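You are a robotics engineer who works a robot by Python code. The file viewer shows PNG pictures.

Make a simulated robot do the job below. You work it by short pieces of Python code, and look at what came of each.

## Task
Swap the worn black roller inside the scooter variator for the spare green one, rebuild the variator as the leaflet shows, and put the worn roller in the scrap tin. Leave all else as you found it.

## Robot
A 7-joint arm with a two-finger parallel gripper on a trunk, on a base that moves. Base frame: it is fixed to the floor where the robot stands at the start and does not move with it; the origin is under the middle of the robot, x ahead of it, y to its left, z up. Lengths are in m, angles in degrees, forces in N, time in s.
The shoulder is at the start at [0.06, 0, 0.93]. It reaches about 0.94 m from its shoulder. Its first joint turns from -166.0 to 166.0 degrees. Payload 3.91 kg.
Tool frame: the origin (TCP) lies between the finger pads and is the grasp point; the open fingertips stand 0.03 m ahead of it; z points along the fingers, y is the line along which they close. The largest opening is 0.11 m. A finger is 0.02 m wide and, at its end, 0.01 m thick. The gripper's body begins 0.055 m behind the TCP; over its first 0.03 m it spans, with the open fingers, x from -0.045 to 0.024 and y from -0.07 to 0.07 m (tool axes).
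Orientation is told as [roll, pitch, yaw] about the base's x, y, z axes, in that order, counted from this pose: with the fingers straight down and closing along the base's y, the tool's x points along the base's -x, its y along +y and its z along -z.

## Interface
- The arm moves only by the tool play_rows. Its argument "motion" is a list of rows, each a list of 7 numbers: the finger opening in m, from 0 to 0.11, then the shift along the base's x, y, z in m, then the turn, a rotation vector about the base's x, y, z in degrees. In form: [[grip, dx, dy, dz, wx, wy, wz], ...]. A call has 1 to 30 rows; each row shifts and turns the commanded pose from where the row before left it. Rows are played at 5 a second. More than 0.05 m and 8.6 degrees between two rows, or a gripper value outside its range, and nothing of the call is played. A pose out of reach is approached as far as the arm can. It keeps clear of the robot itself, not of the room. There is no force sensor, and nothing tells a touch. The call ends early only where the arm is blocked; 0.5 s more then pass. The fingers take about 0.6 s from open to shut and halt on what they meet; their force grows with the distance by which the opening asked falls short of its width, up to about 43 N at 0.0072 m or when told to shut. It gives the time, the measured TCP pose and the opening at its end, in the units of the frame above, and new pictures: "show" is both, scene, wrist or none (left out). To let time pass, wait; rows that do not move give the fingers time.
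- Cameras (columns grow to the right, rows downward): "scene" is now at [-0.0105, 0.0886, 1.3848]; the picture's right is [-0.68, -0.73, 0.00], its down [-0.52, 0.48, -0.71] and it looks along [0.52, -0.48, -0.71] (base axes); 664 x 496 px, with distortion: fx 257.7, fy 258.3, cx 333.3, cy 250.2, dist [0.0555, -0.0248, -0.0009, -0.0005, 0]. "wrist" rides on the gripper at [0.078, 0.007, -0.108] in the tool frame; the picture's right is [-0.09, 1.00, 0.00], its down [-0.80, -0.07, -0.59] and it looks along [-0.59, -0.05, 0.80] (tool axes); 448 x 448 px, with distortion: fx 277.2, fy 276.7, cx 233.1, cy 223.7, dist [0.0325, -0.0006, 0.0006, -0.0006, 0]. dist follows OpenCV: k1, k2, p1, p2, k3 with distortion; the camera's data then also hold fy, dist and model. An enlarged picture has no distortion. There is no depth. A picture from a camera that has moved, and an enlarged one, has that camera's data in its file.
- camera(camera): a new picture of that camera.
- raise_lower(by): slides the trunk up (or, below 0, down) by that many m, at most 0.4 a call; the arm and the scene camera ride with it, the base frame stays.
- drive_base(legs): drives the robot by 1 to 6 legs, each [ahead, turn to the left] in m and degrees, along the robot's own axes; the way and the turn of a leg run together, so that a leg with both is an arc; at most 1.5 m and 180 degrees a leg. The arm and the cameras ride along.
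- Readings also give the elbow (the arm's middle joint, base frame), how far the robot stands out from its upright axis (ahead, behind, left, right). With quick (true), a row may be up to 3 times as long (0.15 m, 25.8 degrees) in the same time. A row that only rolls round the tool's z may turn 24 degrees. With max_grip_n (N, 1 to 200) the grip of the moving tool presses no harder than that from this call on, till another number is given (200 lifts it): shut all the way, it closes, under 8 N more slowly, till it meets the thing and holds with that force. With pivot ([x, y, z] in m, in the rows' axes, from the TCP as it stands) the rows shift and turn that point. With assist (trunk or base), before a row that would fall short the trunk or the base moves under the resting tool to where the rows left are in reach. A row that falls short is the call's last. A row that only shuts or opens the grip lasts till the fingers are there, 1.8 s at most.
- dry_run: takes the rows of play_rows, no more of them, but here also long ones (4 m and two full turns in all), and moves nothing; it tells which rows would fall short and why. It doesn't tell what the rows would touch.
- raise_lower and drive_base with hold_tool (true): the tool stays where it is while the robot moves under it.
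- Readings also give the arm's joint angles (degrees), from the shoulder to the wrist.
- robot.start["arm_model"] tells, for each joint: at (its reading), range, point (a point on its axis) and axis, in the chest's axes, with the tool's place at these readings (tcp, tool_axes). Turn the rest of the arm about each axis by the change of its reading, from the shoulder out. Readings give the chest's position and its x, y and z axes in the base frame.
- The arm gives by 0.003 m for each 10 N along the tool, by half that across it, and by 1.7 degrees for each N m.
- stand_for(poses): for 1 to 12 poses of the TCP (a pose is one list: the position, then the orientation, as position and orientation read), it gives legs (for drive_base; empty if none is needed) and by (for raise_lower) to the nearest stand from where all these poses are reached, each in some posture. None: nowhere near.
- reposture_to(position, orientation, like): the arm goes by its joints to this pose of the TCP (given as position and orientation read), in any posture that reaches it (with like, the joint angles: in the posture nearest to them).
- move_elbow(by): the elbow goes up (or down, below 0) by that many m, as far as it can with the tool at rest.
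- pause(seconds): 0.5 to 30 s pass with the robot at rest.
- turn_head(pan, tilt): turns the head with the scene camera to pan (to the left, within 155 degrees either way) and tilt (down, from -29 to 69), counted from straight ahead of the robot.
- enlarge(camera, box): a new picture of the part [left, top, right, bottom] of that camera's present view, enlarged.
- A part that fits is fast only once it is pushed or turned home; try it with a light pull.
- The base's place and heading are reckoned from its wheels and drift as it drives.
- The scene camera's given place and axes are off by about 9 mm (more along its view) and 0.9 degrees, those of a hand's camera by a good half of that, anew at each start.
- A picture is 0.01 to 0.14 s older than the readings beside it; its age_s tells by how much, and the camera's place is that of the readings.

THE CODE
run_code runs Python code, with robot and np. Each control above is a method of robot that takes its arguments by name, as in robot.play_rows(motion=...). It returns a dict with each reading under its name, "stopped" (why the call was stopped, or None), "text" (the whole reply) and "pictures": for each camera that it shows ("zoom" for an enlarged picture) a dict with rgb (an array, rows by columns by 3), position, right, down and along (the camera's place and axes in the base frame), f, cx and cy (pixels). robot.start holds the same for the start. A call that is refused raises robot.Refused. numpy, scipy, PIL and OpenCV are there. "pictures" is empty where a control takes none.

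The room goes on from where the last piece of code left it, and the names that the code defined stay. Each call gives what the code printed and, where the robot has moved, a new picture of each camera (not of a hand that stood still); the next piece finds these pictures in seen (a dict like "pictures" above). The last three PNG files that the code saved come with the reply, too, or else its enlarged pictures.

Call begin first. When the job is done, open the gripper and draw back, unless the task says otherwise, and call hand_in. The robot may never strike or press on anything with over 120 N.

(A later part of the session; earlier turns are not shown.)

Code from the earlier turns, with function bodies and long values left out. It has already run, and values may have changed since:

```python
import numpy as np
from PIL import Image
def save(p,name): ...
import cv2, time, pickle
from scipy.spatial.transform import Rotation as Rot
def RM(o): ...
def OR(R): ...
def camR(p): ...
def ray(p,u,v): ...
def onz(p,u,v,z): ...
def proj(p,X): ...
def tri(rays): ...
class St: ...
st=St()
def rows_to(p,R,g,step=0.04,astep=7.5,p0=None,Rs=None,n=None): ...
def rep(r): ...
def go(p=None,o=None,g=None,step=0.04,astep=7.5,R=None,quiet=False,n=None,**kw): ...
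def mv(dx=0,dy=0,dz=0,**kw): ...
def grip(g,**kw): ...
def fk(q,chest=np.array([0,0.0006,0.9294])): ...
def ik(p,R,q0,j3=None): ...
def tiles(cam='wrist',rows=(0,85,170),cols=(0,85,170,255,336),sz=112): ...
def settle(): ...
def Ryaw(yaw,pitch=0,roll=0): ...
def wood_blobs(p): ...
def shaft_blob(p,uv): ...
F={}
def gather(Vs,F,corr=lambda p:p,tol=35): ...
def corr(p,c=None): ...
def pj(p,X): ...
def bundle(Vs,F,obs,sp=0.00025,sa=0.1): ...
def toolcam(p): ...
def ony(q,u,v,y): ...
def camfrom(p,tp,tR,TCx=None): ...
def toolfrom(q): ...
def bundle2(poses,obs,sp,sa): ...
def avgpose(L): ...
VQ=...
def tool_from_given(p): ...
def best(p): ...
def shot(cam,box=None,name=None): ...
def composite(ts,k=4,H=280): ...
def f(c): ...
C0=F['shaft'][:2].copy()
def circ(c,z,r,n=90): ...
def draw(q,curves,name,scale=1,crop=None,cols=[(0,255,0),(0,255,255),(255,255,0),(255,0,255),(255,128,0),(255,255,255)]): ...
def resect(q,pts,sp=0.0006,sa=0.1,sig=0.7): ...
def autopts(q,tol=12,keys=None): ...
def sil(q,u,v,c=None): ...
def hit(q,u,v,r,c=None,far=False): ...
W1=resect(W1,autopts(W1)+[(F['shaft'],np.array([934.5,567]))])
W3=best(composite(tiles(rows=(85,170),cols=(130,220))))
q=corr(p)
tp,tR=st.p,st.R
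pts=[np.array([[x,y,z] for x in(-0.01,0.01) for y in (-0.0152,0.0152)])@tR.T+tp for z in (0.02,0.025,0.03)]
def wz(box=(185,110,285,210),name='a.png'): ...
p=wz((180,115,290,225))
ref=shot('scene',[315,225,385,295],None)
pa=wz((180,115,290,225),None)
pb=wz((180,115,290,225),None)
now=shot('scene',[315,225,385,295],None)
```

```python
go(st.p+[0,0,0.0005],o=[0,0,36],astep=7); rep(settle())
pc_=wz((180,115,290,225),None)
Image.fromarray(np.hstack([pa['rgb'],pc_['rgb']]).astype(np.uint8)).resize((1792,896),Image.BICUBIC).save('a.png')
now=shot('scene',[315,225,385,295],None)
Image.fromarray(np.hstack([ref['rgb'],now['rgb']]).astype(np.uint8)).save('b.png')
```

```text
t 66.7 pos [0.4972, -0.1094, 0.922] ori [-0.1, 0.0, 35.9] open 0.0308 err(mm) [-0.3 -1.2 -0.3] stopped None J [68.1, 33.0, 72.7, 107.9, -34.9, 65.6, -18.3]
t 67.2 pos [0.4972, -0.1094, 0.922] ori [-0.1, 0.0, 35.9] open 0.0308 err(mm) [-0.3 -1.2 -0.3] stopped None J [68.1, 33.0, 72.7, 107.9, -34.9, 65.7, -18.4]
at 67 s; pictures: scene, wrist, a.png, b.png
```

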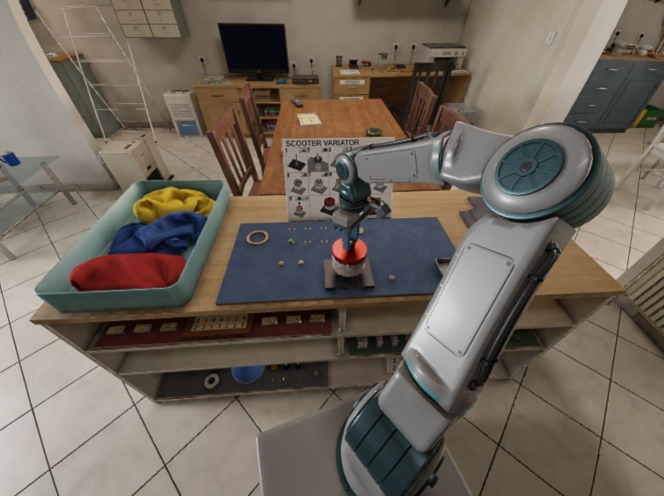

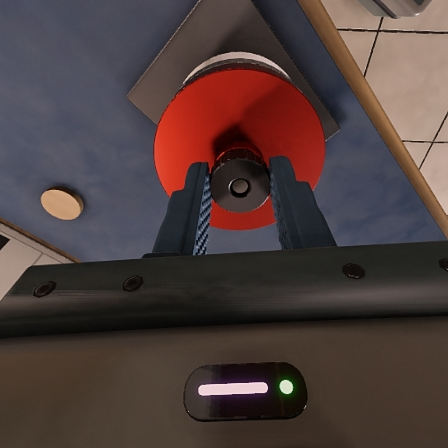

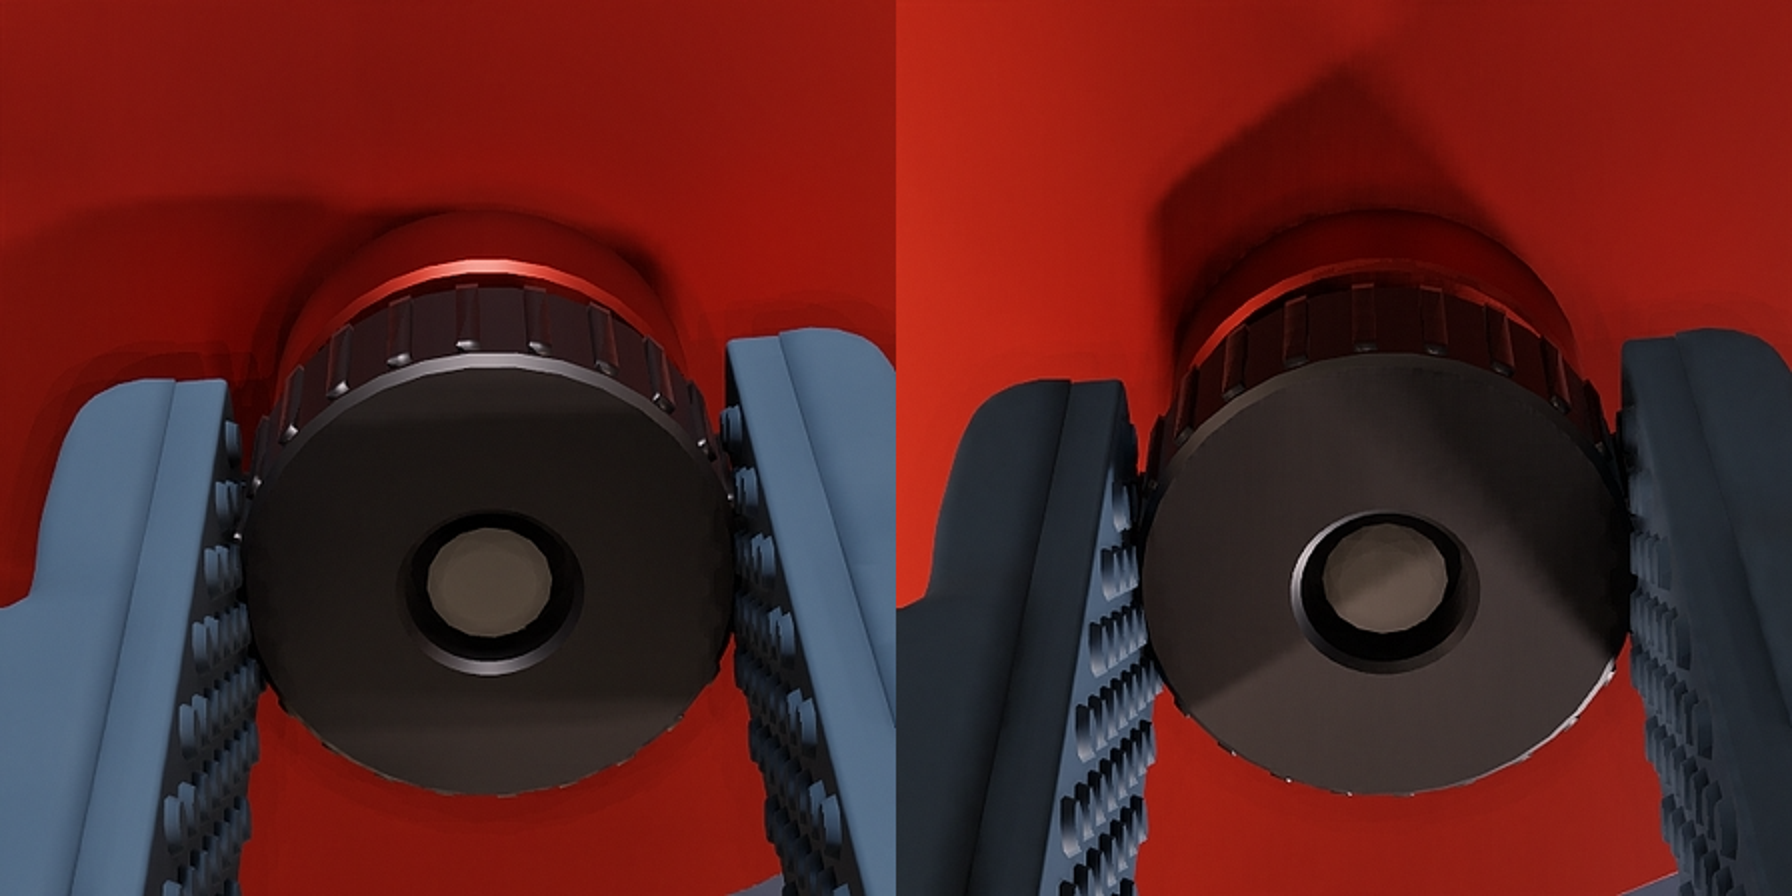

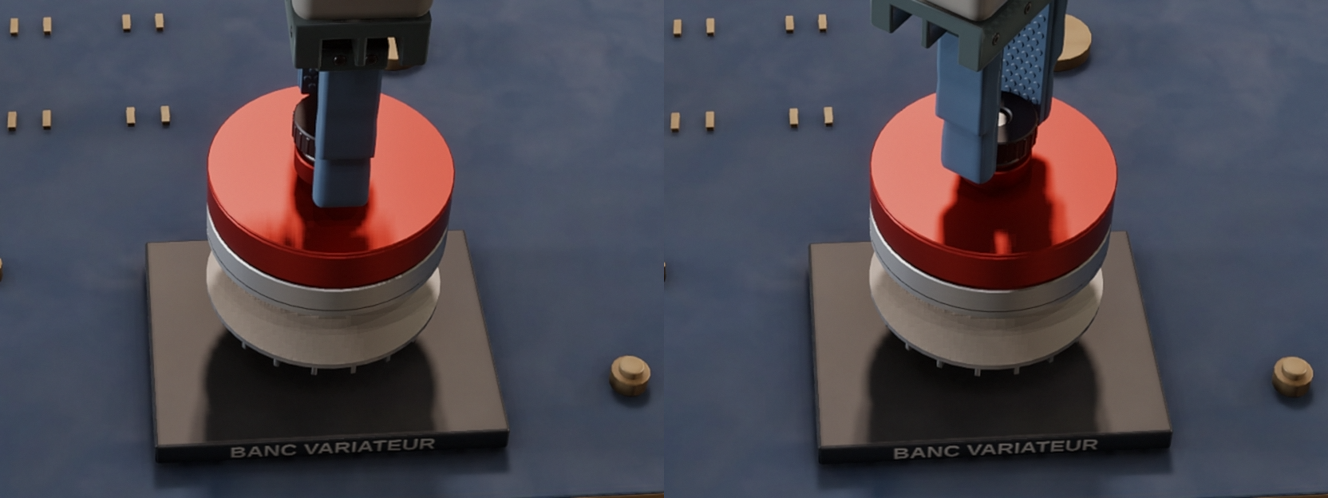

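```python
def yaw_now(): return OR(st.R)[2]
def spin(deg,dz=0,g=None,astep=8,quiet=True):
    g=st.g if g is None else g
    n=int(np.ceil(abs(deg)/astep)); rows=[[g,0,0,dz/n,0,0,deg/n]]*n
    while rows:
        r=robot.play_rows(motion=rows[:30]); rows=rows[30:]
        if r['stopped'] or 'out of reach' in r['text']:
            print('STOP',r['text']); st.p=np.array(r['position']); st.R=RM(r['orientation']); st.r=r; raise RuntimeError('stopped')
    st.p=st.p+[0,0,dz]; st.R=Rot.from_rotvec([0,0,deg],degrees=True).as_matrix()@st.R; st.g=g; st.r=r
    if not quiet: rep(r)
PITCH=0.00125; Z0=0.9218; turned=142
spin(68,68/360*PITCH,quiet=False); turned+=68
LOG=[pa,pc_,wz((180,115,290,225),None)]
def stroke(deg=240,pull=0.0):
    global turned
    grip(0.045,quiet=True); spin(-deg,astep=20)
    go([C0[0],C0[1],Z0+turned/360*PITCH],quiet=True); settle()
    grip(0.0,quiet=True)
    spin(deg,deg/360*PITCH+pull,quiet=False); turned+=deg; settle()
    LOG.append(wz((180,115,290,225),None)); print('turned',turned)
stroke(); stroke()
def strip(L,name,sc=1.0):
    im=np.hstack([p['rgb'] for p in L]).astype(np.uint8); Image.fromarray(cv2.resize(im,None,fx=sc,fy=sc,interpolation=cv2.INTER_CUBIC)).save(name)
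strip(LOG[-3:],'a.png',1.4)
```

```text
t 69.4 pos [0.4977, -0.1096, 0.9223] ori [-0.1, 0.1, 103.9] open 0.0308 err(mm) [ 0.2 -1.4 -0.2] stopped None J [72.0, 45.6, 86.2, 107.9, -47.8, 74.9, -75.4]
t 80.5 pos [0.4976, -0.1079, 0.9245] ori [-0.2, 0.3, 104.2] open 0.0289 err(mm) [0.1 0.3 1.1] stopped None J [71.9, 45.7, 86.4, 107.9, -48.0, 75.0, -75.4]
turned 450
t 92.2 pos [0.4978, -0.1083, 0.9232] ori [-0.1, 0.1, 104.4] open 0.0305 err(mm) [ 0.3 -0.1 -1. ] stopped None J [71.8, 45.3, 85.9, 107.9, -47.5, 74.6, -75.9]
turned 690
at 93 s; pictures: scene, wrist, a.png
```

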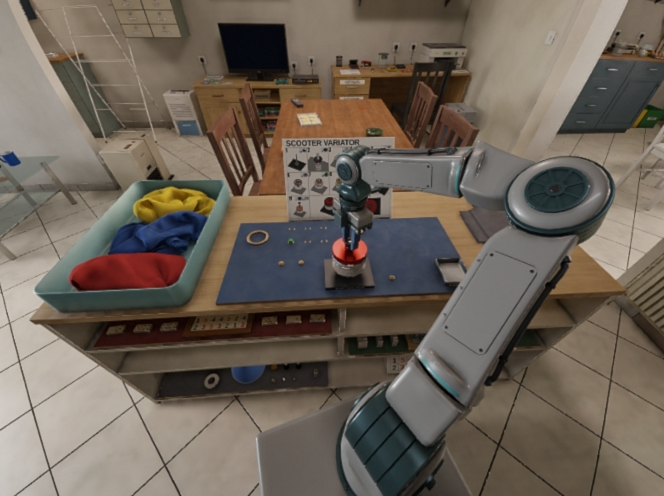

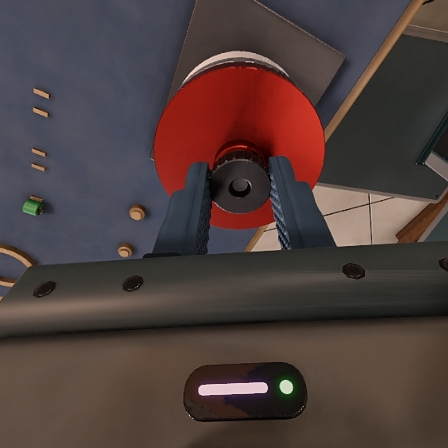

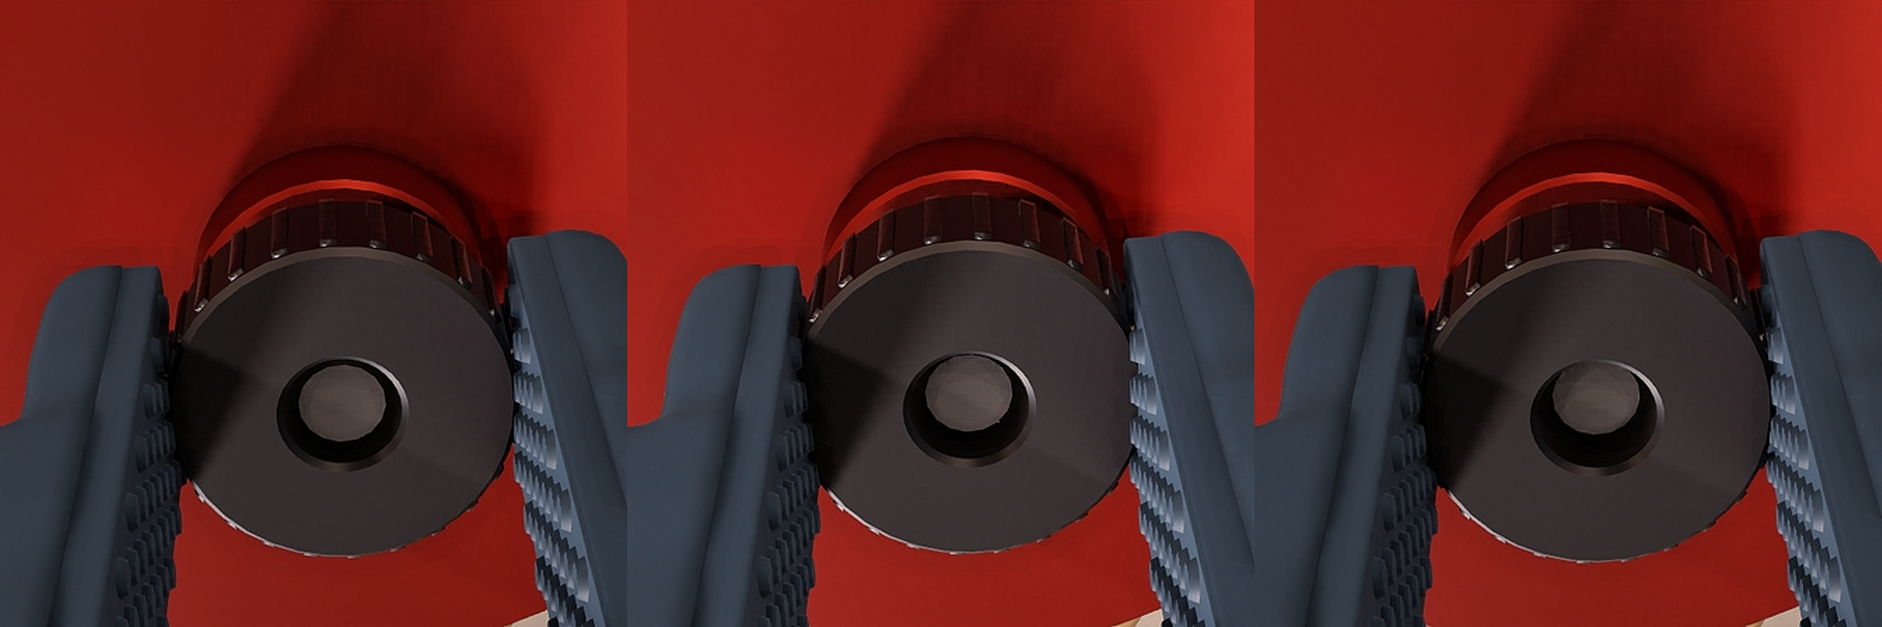

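```python
def cover_edge():
    p=shot('wrist',[200,40,280,120]); im=cv2.GaussianBlur(p['rgb'].astype(np.float32),(0,0),1.2)
    red=im[...,0]/(im.sum(2)+1); prof=red[:,204:244].mean(1)
    i=np.argmax(prof>0.55); y=i-1+(0.55-prof[i-1])/(prof[i]-prof[i-1])
    o,d=ray(toolcam(p),224,y); a=d[:2]@d[:2]; b=2*o[:2]@d[:2]; cc=o[:2]@o[:2]-0.0497**2
    t=(-b-np.sqrt(b*b-4*a*cc))/(2*a); return (o+t*d)[2]*1000
def pulltest(h=0.002):
    a=cover_edge(); mv(dz=h,quiet=True); settle(); b=cover_edge(); print('pull: edge %.2f -> %.2f  (%.2f) open %.4f'%(a,b,b-a,st.r['opening'])); return b-a
d=pulltest(); mv(dz=-0.002,quiet=True)
```

```text
pull: edge 51.91 -> 51.98  (0.07) open 0.0305
at 94 s; pictures: scene, wrist, 339_zoom.png, 342_zoom.png
```

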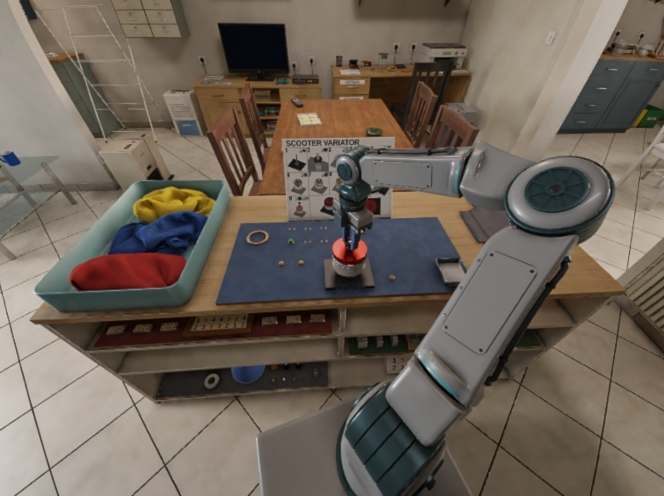

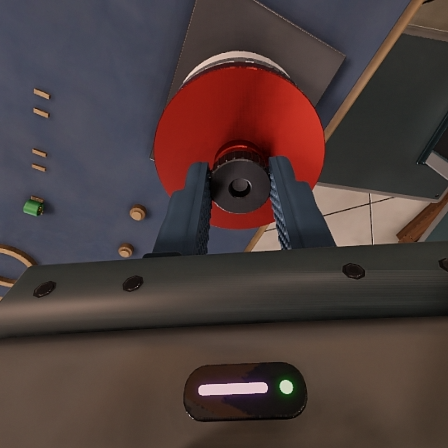

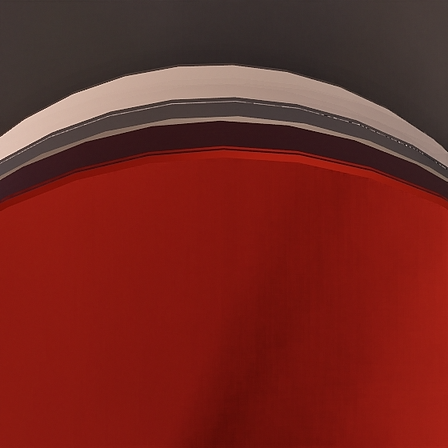

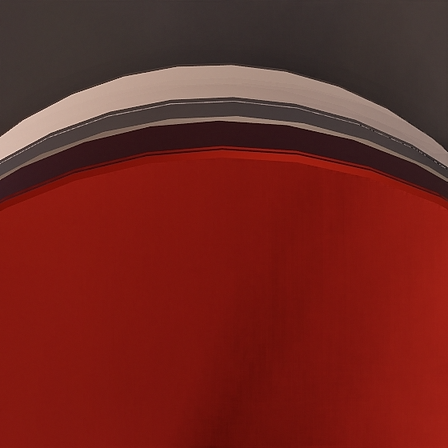

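```python
def cover_edge():
    p=shot('wrist',[200,180,280,260]); im=cv2.GaussianBlur(p['rgb'].astype(np.float32),(0,0),1.2)
    red=im[...,0]/(im.sum(2)+1); prof=red[:,214:254].mean(1)
    i=np.max(np.nonzero(prof>0.52)[0]); y=i+(prof[i]-0.52)/(prof[i]-prof[i+1])
    o,d=ray(toolcam(p),234,y); a=d[:2]@d[:2]; b=2*o[:2]@d[:2]; cc=o[:2]@o[:2]-0.0497**2
    t=(-b+np.sqrt(b*b-4*a*cc))/(2*a); return (o+t*d)[2]*1000
d=pulltest(); mv(dz=-0.002,quiet=True)
for i in range(4):
    stroke(); d=pulltest()
    if d>1.0: print('FREE'); break
    mv(dz=-0.002,quiet=True)
LOG.append(wz((180,115,290,225),None)); strip(LOG[-3:],'a.png',1.4)
```

```text
pull: edge 44.98 -> 45.00  (0.02) open 0.0305
t 106.6 pos [0.4967, -0.1076, 0.9229] ori [-0.2, 0.0, 104.1] open 0.0303 err(mm) [-0.8  0.6 -2.1] stopped None J [71.9, 44.7, 85.5, 107.8, -46.9, 74.2, -76.2]
turned 930
pull: edge 45.28 -> 45.31  (0.03) open 0.0303
t 120.1 pos [0.4983, -0.1093, 0.9234] ori [0.0, 0.2, 104.0] open 0.029 err(mm) [ 0.8 -1.1 -2.5] stopped None J [71.7, 44.1, 84.9, 107.7, -46.3, 73.9, -76.7]
turned 1170
pull: edge 44.41 -> 44.41  (0.01) open 0.0290
t 133.5 pos [0.4972, -0.1094, 0.9238] ori [0.0, 0.3, 104.1] open 0.0306 err(mm) [-0.3 -1.2 -2.9] stopped None J [71.6, 44.1, 84.9, 107.7, -46.5, 74.1, -76.6]
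turned 1410
pull: edge 44.37 -> 44.38  (0.01) open 0.0306
t 146.5 pos [0.4963, -0.1081, 0.9218] ori [0.0, 0.1, 104.3] open 0.0305 err(mm) [-1.2  0.1 -5.7] stopped None J [71.6, 43.7, 84.1, 107.9, -45.8, 73.2, -77.4]
turned 1650
pull: edge 42.93 -> 44.61  (1.68) open 0.0305
FREE
at 148 s; pictures: scene, wrist, a.png
```

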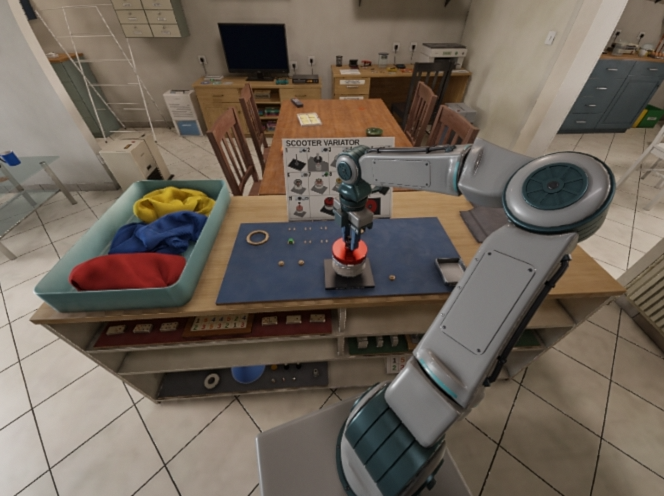

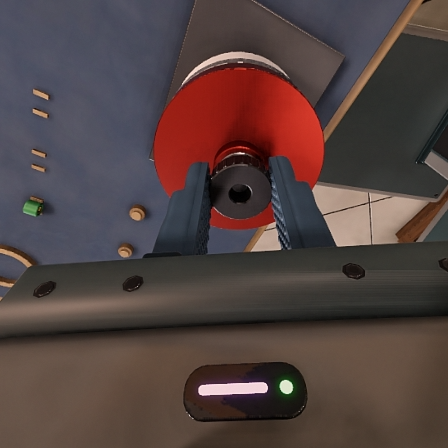

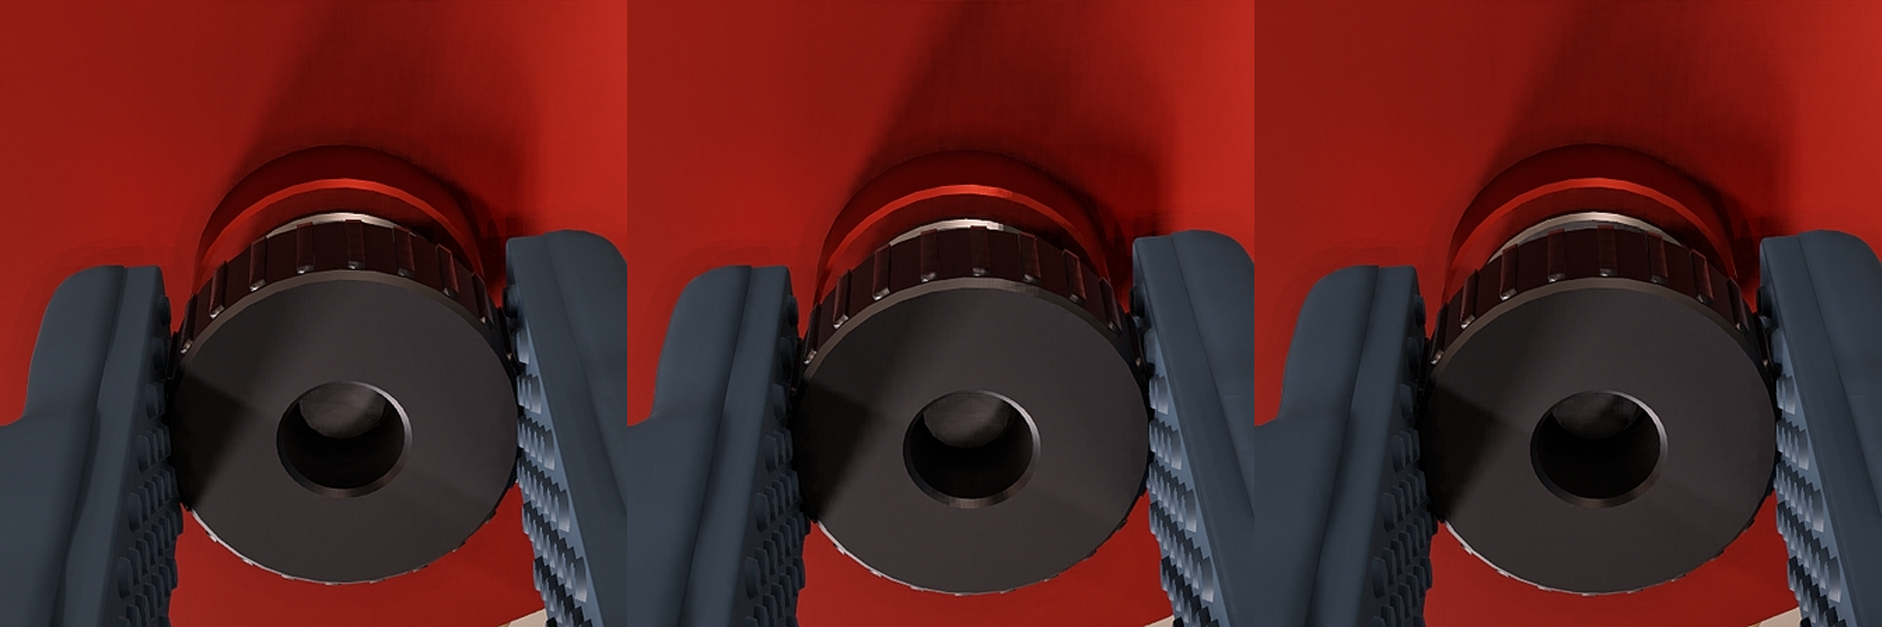

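```python
def sync(show=True):
    settle(); p=shot('wrist',[200,150,280,230]); tp,tR=avgpose([tool_from_given(p),(p['tp'],p['tR'])])
    if show: print('sync: est-cmd mm',((tp-st.p)*1000).round(1),'rot',Rot.from_matrix(tR@st.R.T).as_rotvec(degrees=True).round(2),'est',tp)
    return tp,tR
tp,tR=sync(); st.p[2]=tp[2]
mv(dz=0.006,step=0.002); p1=wz((180,115,290,225),None)
mv(dz=0.03,step=0.006); tp,tR=sync()
p2=wz((170,75,310,215),None); strip([p1,p2],'a.png',2)
shot('scene',[325,222,375,260],'b.png');
```

```text
sync: est-cmd mm [-0.7 -0.3 -7.5] rot [-0.07 -0.01  0.11] est [ 0.4968 -0.1084  0.9221]
t 149.4 pos [0.4966, -0.1092, 0.9292] ori [0.0, 0.1, 104.1] open 0.0305 err(mm) [-0.9 -1.   1.1] stopped None J [72.1, 43.7, 85.3, 107.3, -45.6, 74.5, -77.2]
t 150.7 pos [0.4962, -0.1076, 0.9595] ori [-0.1, 0.1, 104.1] open 0.0305 err(mm) [-1.3  0.6  1.4] stopped None J [72.8, 41.9, 87.6, 104.4, -43.1, 77.8, -78.9]
sync: est-cmd mm [-0.7  0.5  0.6] rot [-0.05  0.01  0.11] est [ 0.4968 -0.1077  0.9587]
at 151 s; pictures: scene, wrist, a.png, b.png
```

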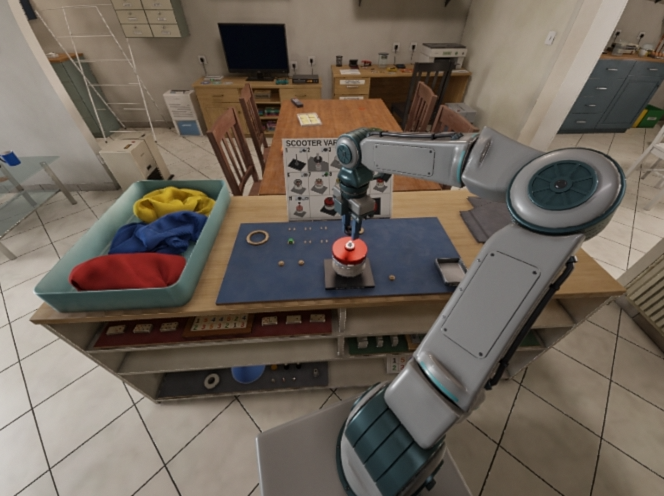

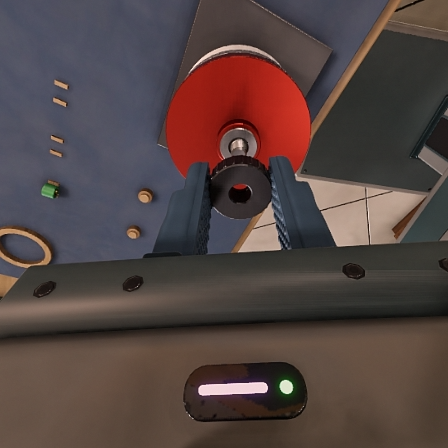

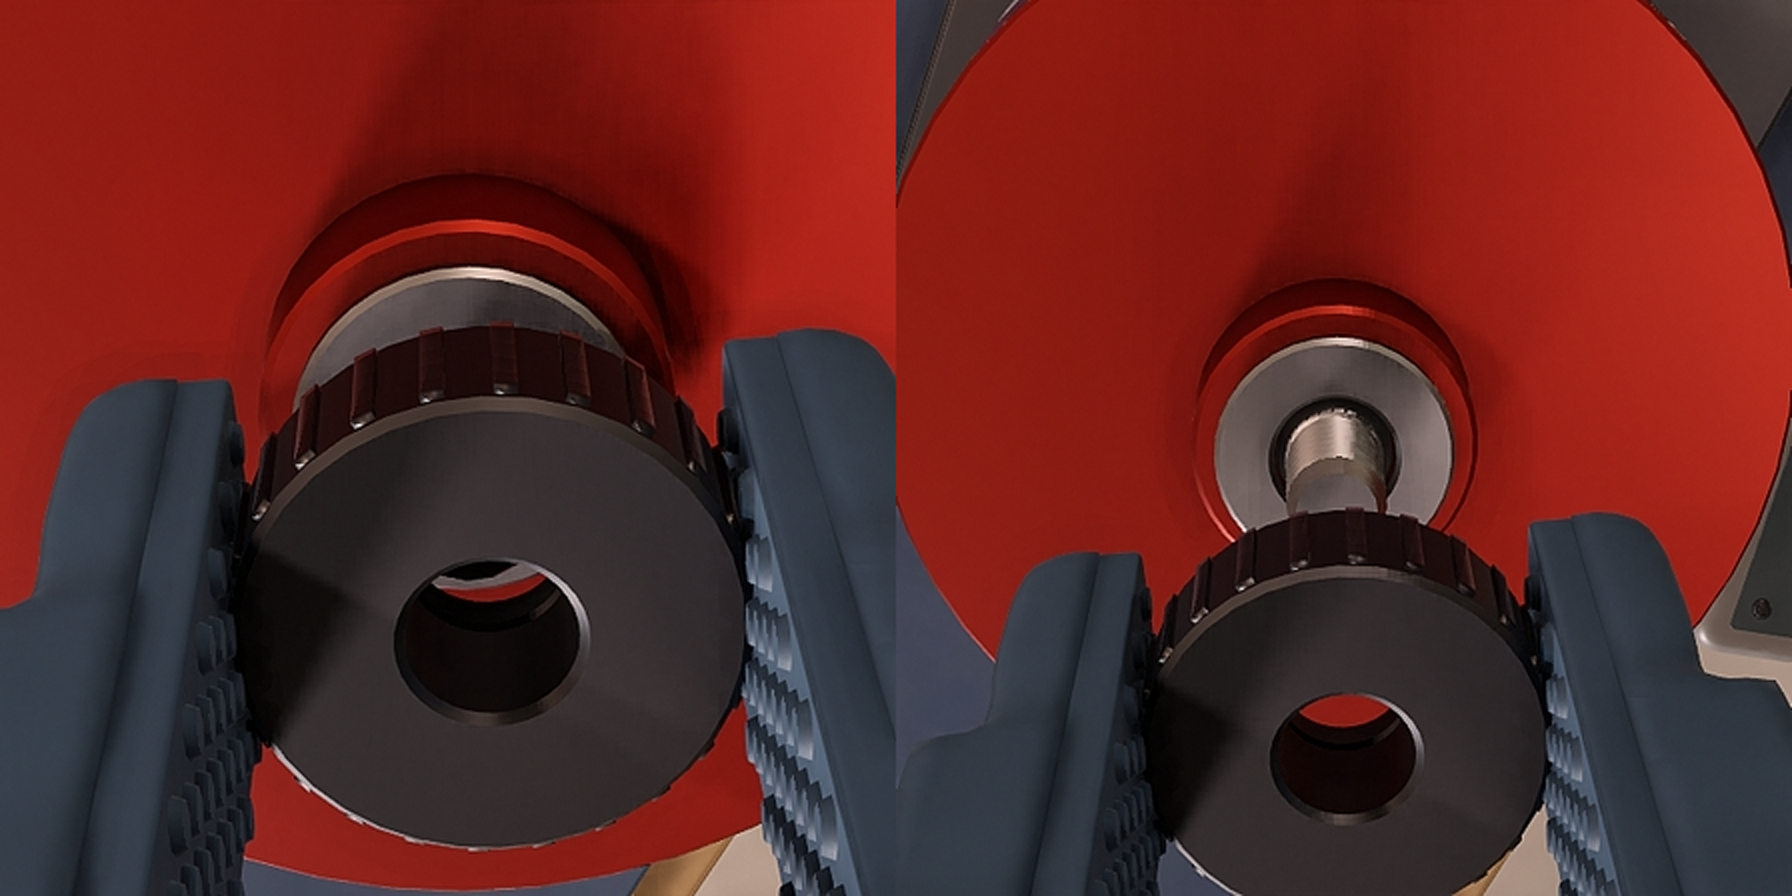

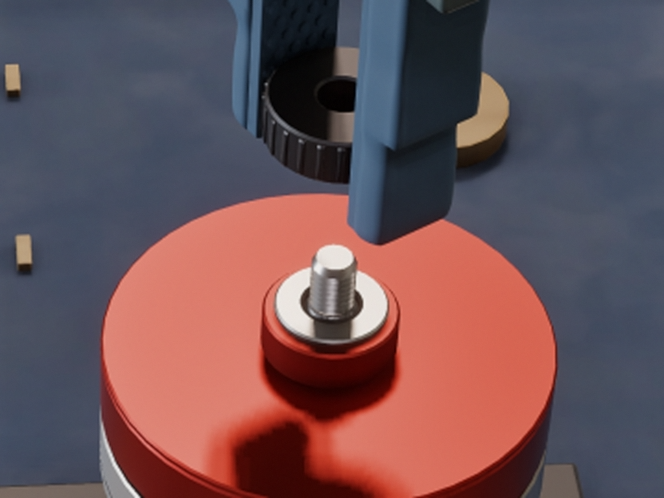

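```python
q=toolcam(p1)
for z in (0.010,0.011,0.012,0.013): 
    print(z,onz(q,246,320.5,z),np.linalg.norm(onz(q,197,320,z)-onz(q,295.5,318,z)))
def crop_at(q,X,half=70):
    u,v=pj(q,X)[0].astype(int); return [max(u-half,0),max(v-half,0),max(u-half,0)+2*half,max(v-half,0)+2*half]
ims=[]
ZM=0.7625
for q in (W1,VQ[7],VQ[10]):
    X=F['pegA']; ims.append(draw(q,[circ(X,ZM,0.009,40),circ(X,ZM+0.008,0.009,40),circ(X,ZM+0.012,0.0056,30)],None,4,crop_at(q,X)))
row1=np.hstack(ims); ims=[]
for q in (VQ[2],VQ[8],VQ[11]):
    X=F['disc']; ims.append(draw(q,[circ(X,ZM,0.017,40),circ(X,ZM+0.006,0.017,40)],None,4,crop_at(q,X)))
Image.fromarray(np.vstack([row1,np.hstack(ims)])).save('a.png')
```

```text
0.01 [0.0004 0.0002 0.01  ] 0.011916051495954375
0.011 [-0.0002  0.0002  0.011 ] 0.012017307525648228
0.012 [-0.0008  0.0002  0.012 ] 0.012118563555342085
0.013 [-0.0015  0.0002  0.013 ] 0.012219819585035945
at 151 s; pictures: a.png
```

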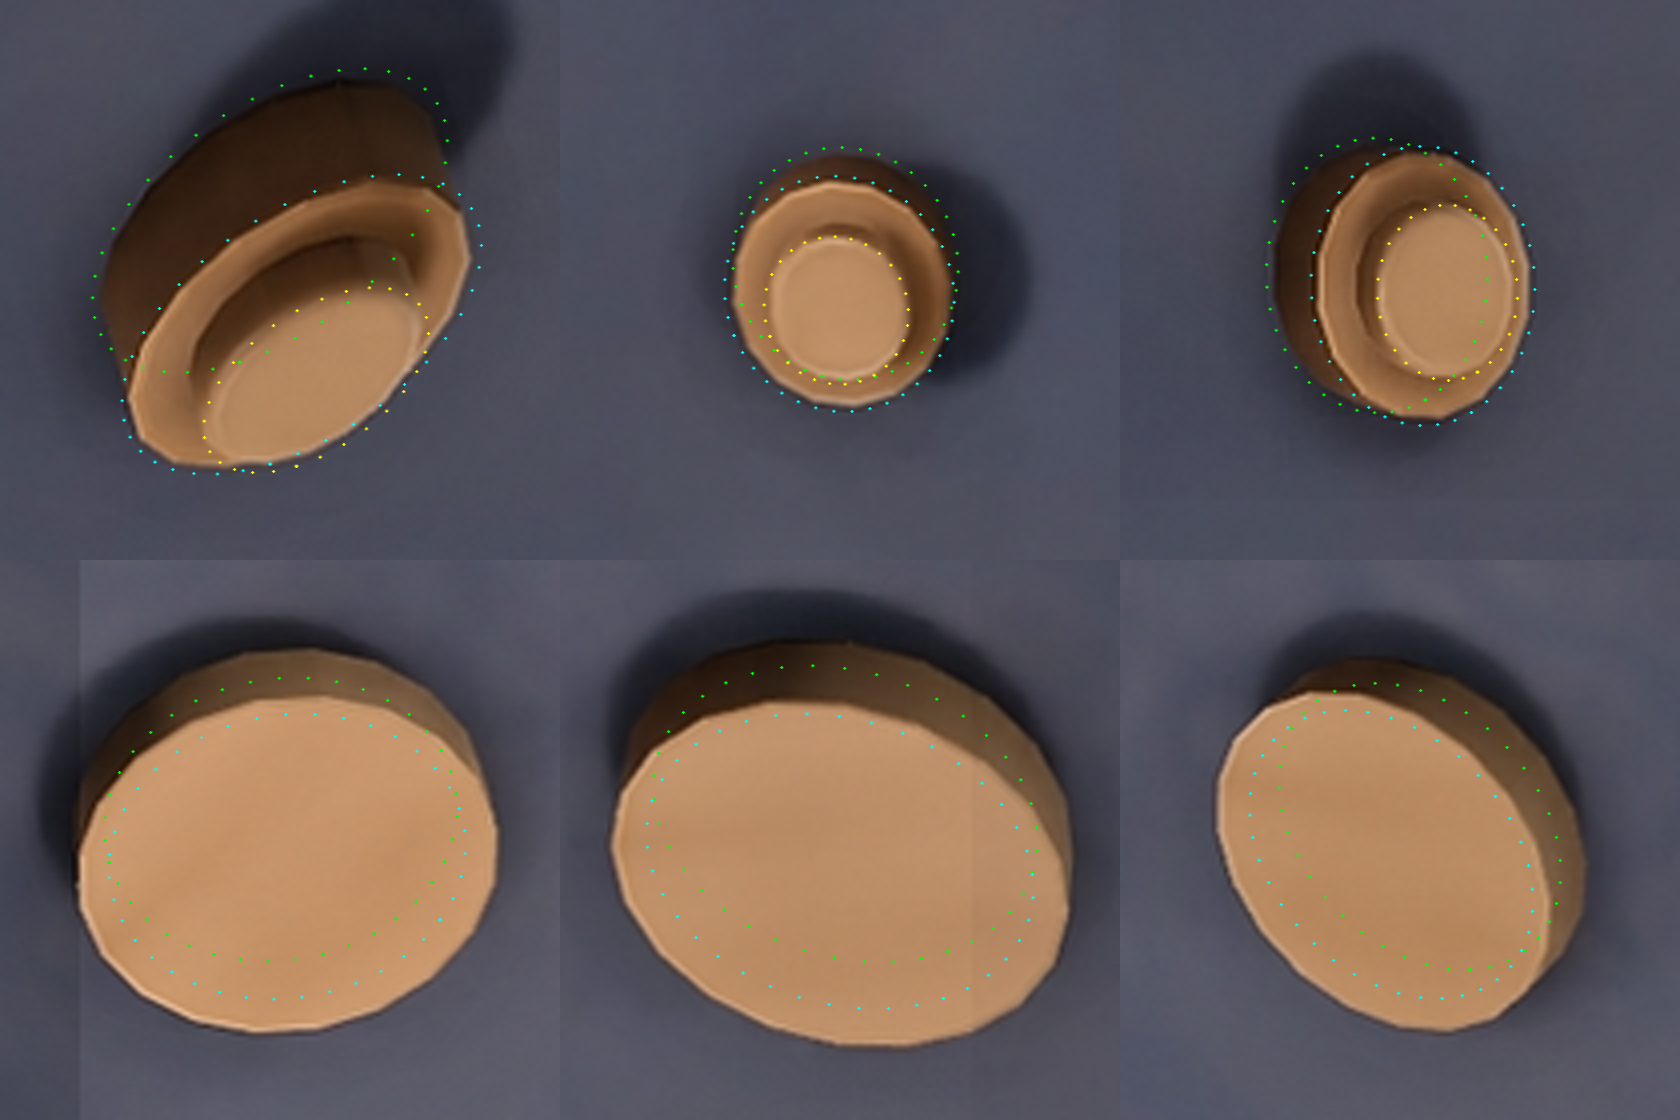

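```python
def fix(n=1):
    # take over the estimated pose as the commanded one (free air only)
    tp,tR=sync(); st.p=tp.copy()
tp,tR=sync()
st.p[:2]=0.5*(st.p[:2]+tp[:2])
go([C0[0],C0[1],0.932],step=0.01); 
go([C0[0],C0[1],0.9215],step=0.002); tp,tR=sync(); p1=wz((180,115,290,225),None)
grip(0.042); mv(dz=0.0065,step=0.004); sync(); p2=wz((180,115,290,225),None)
strip([p1,p2],'a.png',2); shot('scene',[325,222,375,260],'b.png');
```

```text
sync: est-cmd mm [-0.7  0.5  0.5] rot [-0.04  0.01  0.11] est [ 0.4968 -0.1077  0.9586]
t 152.7 pos [0.4976, -0.1081, 0.9335] ori [-0.1, 0.1, 104.1] open 0.0305 err(mm) [0.1 0.1 1.5] stopped None J [72.0, 43.1, 85.2, 106.8, -44.9, 74.6, -77.8]
t 154.2 pos [0.4967, -0.1087, 0.9217] ori [0.0, 0.1, 104.1] open 0.0305 err(mm) [-0.8 -0.5  0.2] stopped None J [71.5, 43.6, 84.1, 107.7, -45.7, 73.3, -77.2]
sync: est-cmd mm [-0.4  0.1  0.3] rot [-0.05  0.05  0.11] est [ 0.4971 -0.108   0.9218]
t 155.3 pos [0.4967, -0.1085, 0.9218] ori [-0.1, 0.1, 104.1] open 0.0415 err(mm) [-0.8 -0.3  0.3] stopped None J [71.4, 43.6, 84.1, 107.7, -45.7, 73.3, -77.2]
t 156.1 pos [0.4976, -0.1081, 0.9291] ori [0.0, 0.1, 104.1] open 0.0415 err(mm) [0.1 0.1 1.1] stopped None J [71.9, 43.8, 85.2, 107.1, -45.7, 74.5, -77.2]
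sync: est-cmd mm [0.2 0.7 0.9] rot [-0.06 -0.01  0.1 ] est [ 0.4977 -0.1075  0.9289]
at 157 s; pictures: scene, wrist, a.png, b.png
```

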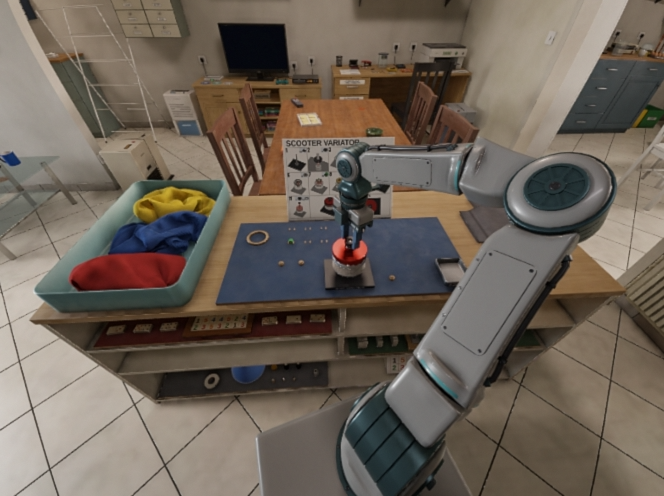

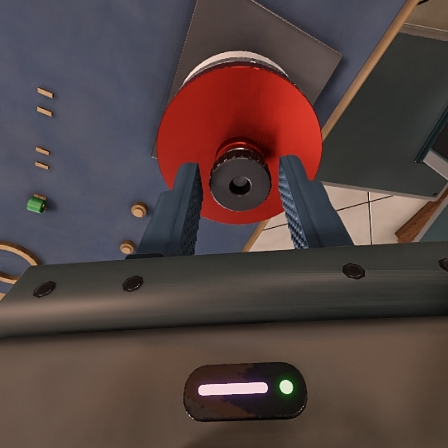

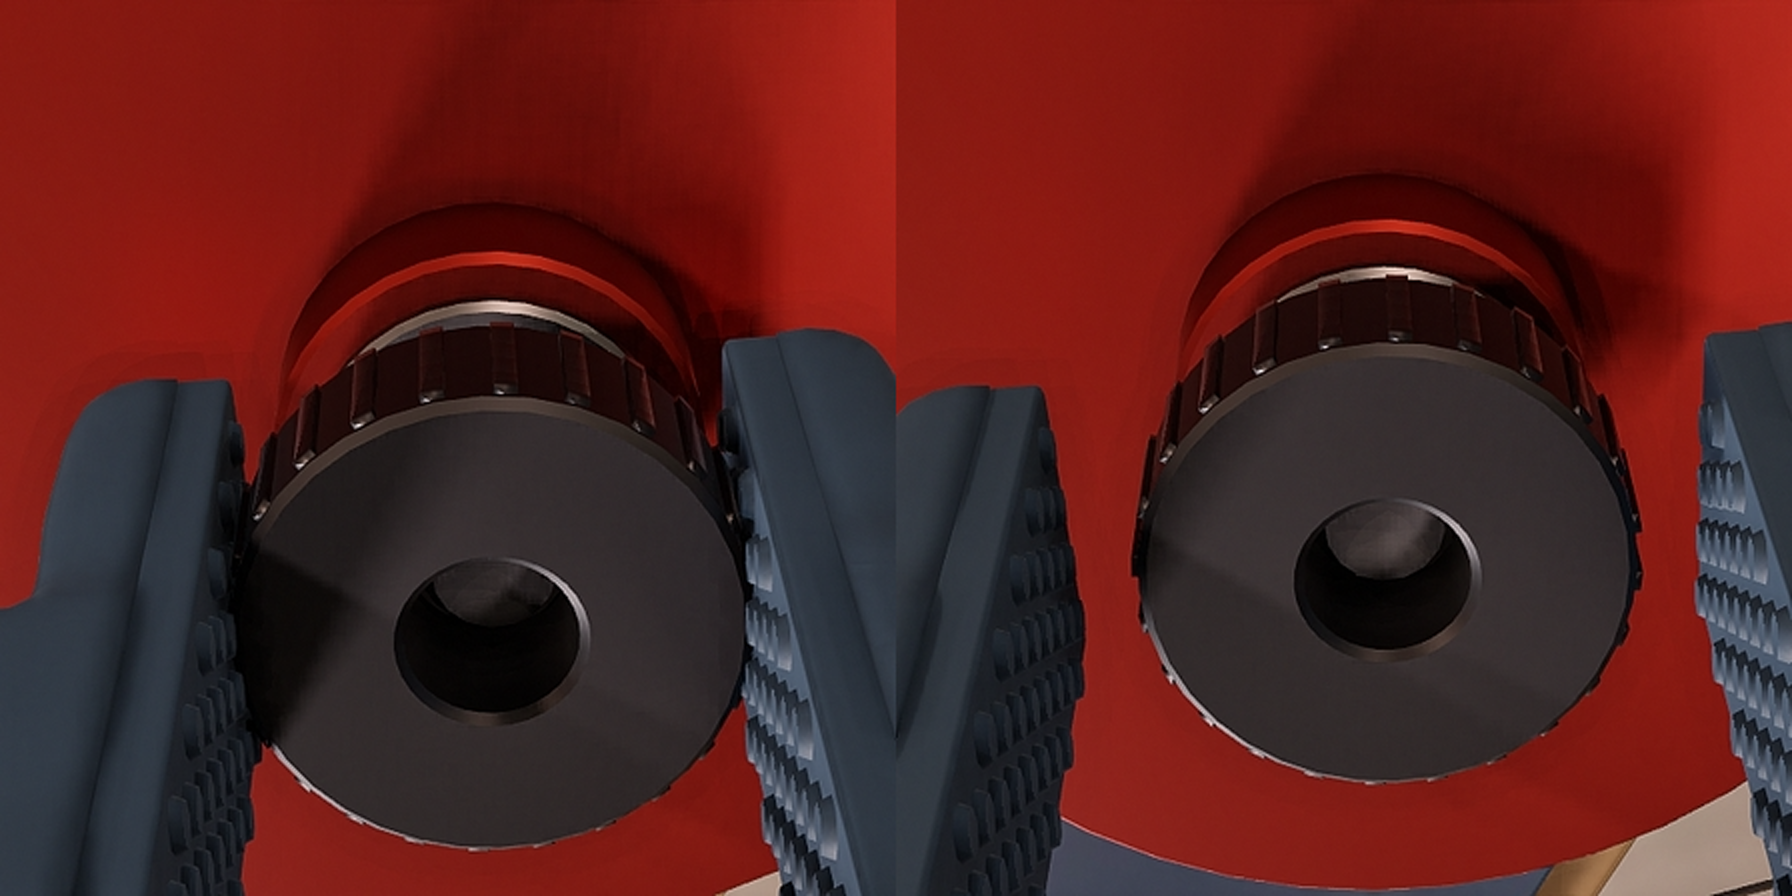

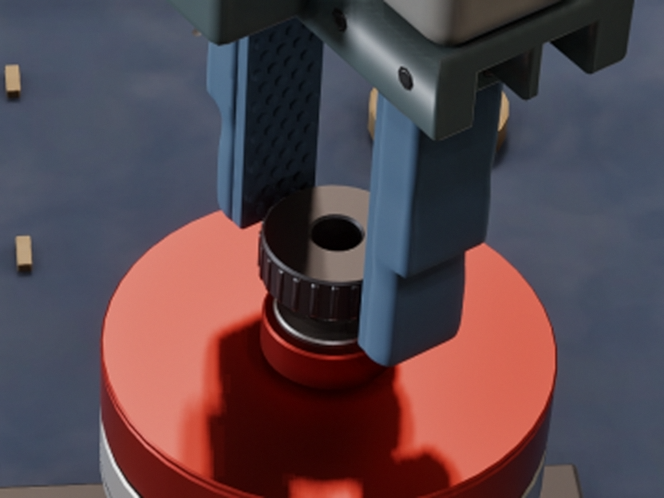

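```python
grip(0.0,max_grip_n=25); d=pulltest()
assert d>1.0
mv(dz=0.03,step=0.006); p1=wz((180,115,290,225),None)
print('nut top in tool',onz(toolcam(p1),246,290,0.0185))
NUT=np.array([0.506,0.035])
go([NUT[0],NUT[1],0.96],[0,0,44],step=0.02); go([NUT[0],NUT[1],0.81],[0,0,-16],step=0.02); sync()
strip([p1,wz((180,115,290,225),None)],'a.png',2)
```

```text
t 157.3 pos [0.4976, -0.1079, 0.9288] ori [0.0, 0.1, 104.1] open 0.0308 err(mm) [0.1 0.3 0.8] stopped None J [71.9, 43.8, 85.2, 107.1, -45.7, 74.5, -77.2]
pull: edge 50.62 -> 52.38  (1.76) open 0.0307
t 159.6 pos [0.4982, -0.1084, 0.9618] ori [0.0, 0.1, 104.1] open 0.0307 err(mm) [ 0.7 -0.2  1.8] stopped None J [72.8, 41.9, 87.6, 104.0, -43.0, 78.1, -79.2]
nut top in tool [-0.0003  0.0004  0.0185]
t 161.6 pos [0.5068, 0.0337, 0.9589] ori [0.1, 0.1, 44.0] open 0.0307 err(mm) [ 0.8 -1.3 -1.1] stopped None J [50.5, 27.3, 71.8, 104.8, -27.9, 68.8, -13.8]
t 163.8 pos [0.5066, 0.0341, 0.812] ori [0.0, 0.2, -16.1] open 0.0307 err(mm) [ 0.6 -0.9  2. ] stopped None J [31.9, 32.3, 45.6, 115.1, -32.0, 45.9, 48.6]
sync: est-cmd mm [ 1.2 -0.4  1.7] rot [0.06 0.11 0.02] est [0.5072 0.0346 0.8117]
at 164 s; pictures: scene, wrist, a.png
```

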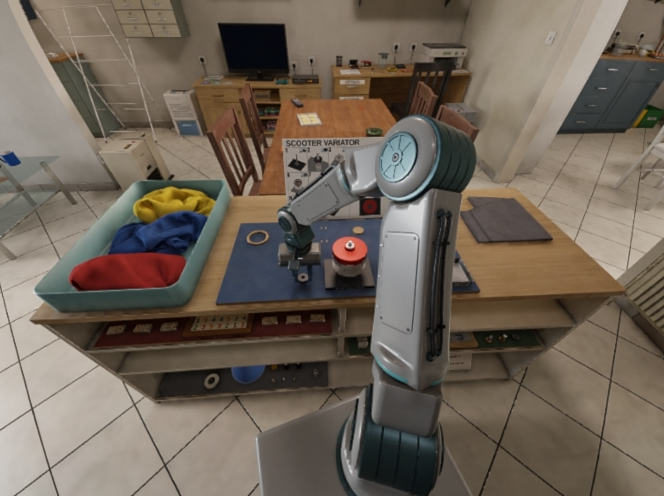

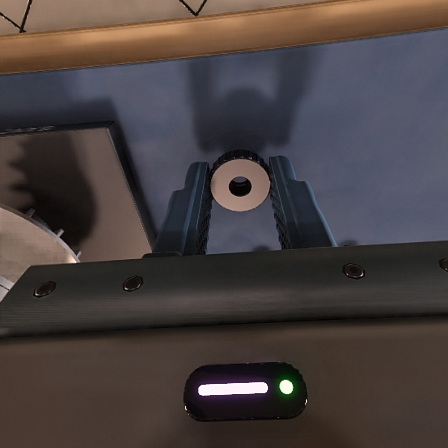

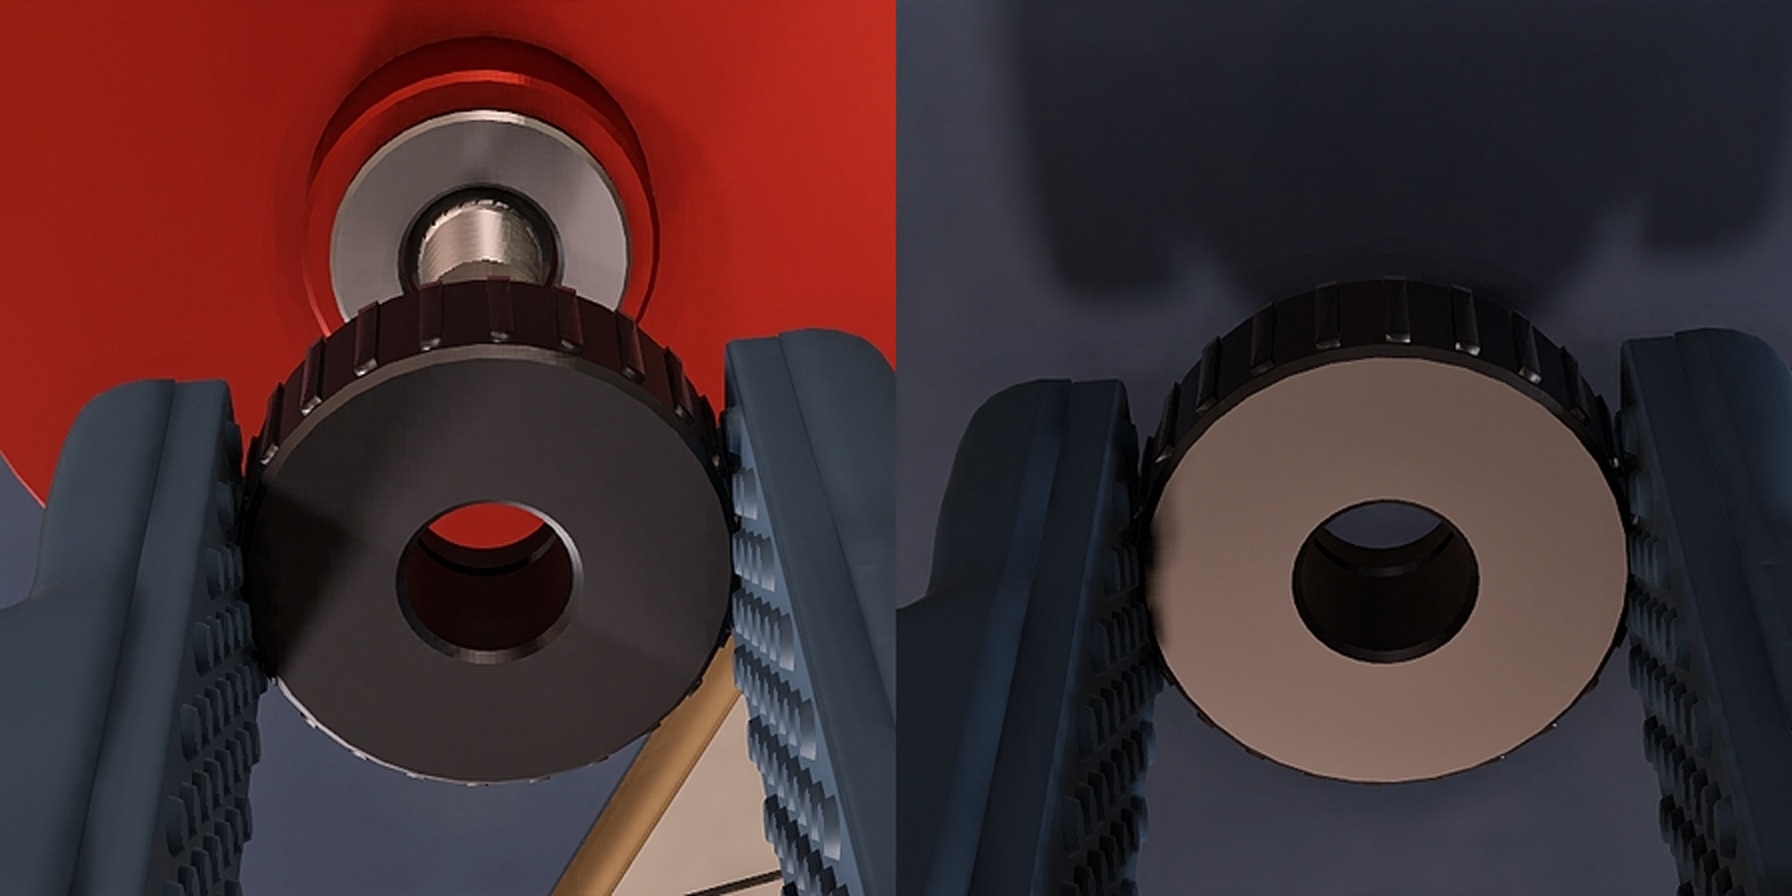

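```python
st.p[2]+=0.001
go([NUT[0],NUT[1],0.797],step=0.005); sync()
for z in (0.794,0.7925,0.791):
    go([NUT[0],NUT[1],z],quiet=True); tp,tR=sync()
grip(0.045); p1=wz((180,115,290,225),None)
mv(dz=0.03,step=0.01); sync(); p2=wz((180,60,300,180),None); strip([p1,p2],'a.png',2)
go([NUT[0],NUT[1],0.96],step=0.04)
```

```text
t 165.1 pos [0.5064, 0.0366, 0.7963] ori [0.0, 0.2, -15.9] open 0.0307 err(mm) [ 0.4  1.6 -0.7] stopped None J [30.6, 33.5, 44.0, 115.7, -33.4, 44.0, 49.7]
sync: est-cmd mm [ 0.2  0.9 -0.1] rot [0.07 0.12 0.06] est [0.5062 0.0359 0.7969]
sync: est-cmd mm [-0.4  0.7  1.4] rot [0.04 0.14 0.01] est [0.5056 0.0357 0.7954]
sync: est-cmd mm [-0.3  0.7  2.9] rot [0.03 0.15 0.01] est [0.5057 0.0357 0.7954]
sync: est-cmd mm [-0.3  0.7  4.3] rot [0.01 0.14 0.  ] est [0.5057 0.0357 0.7953]
t 168.8 pos [0.5071, 0.0366, 0.7908] ori [0.0, 0.2, -15.9] open 0.0449 err(mm) [ 1.1  1.6 -0.2] stopped None J [30.1, 34.0, 43.4, 115.8, -33.9, 43.5, 50.1]
t 169.8 pos [0.5053, 0.0356, 0.8207] ori [0.0, 0.2, -15.9] open 0.045 err(mm) [-0.7  0.6 -0.3] stopped None J [31.9, 31.0, 45.8, 114.8, -30.5, 46.8, 47.4]
sync: est-cmd mm [-0.5  0.4 -0.8] rot [0.05 0.15 0.07] est [0.5055 0.0354 0.8202]
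t 171.5 pos [0.5057, 0.0345, 0.9606] ori [0.0, 0.2, -15.9] open 0.045 err(mm) [-0.3 -0.5  0.6] stopped None J [40.3, 19.3, 54.8, 104.8, -17.3, 64.9, 36.4]
at 171 s; pictures: scene, wrist, a.png
```

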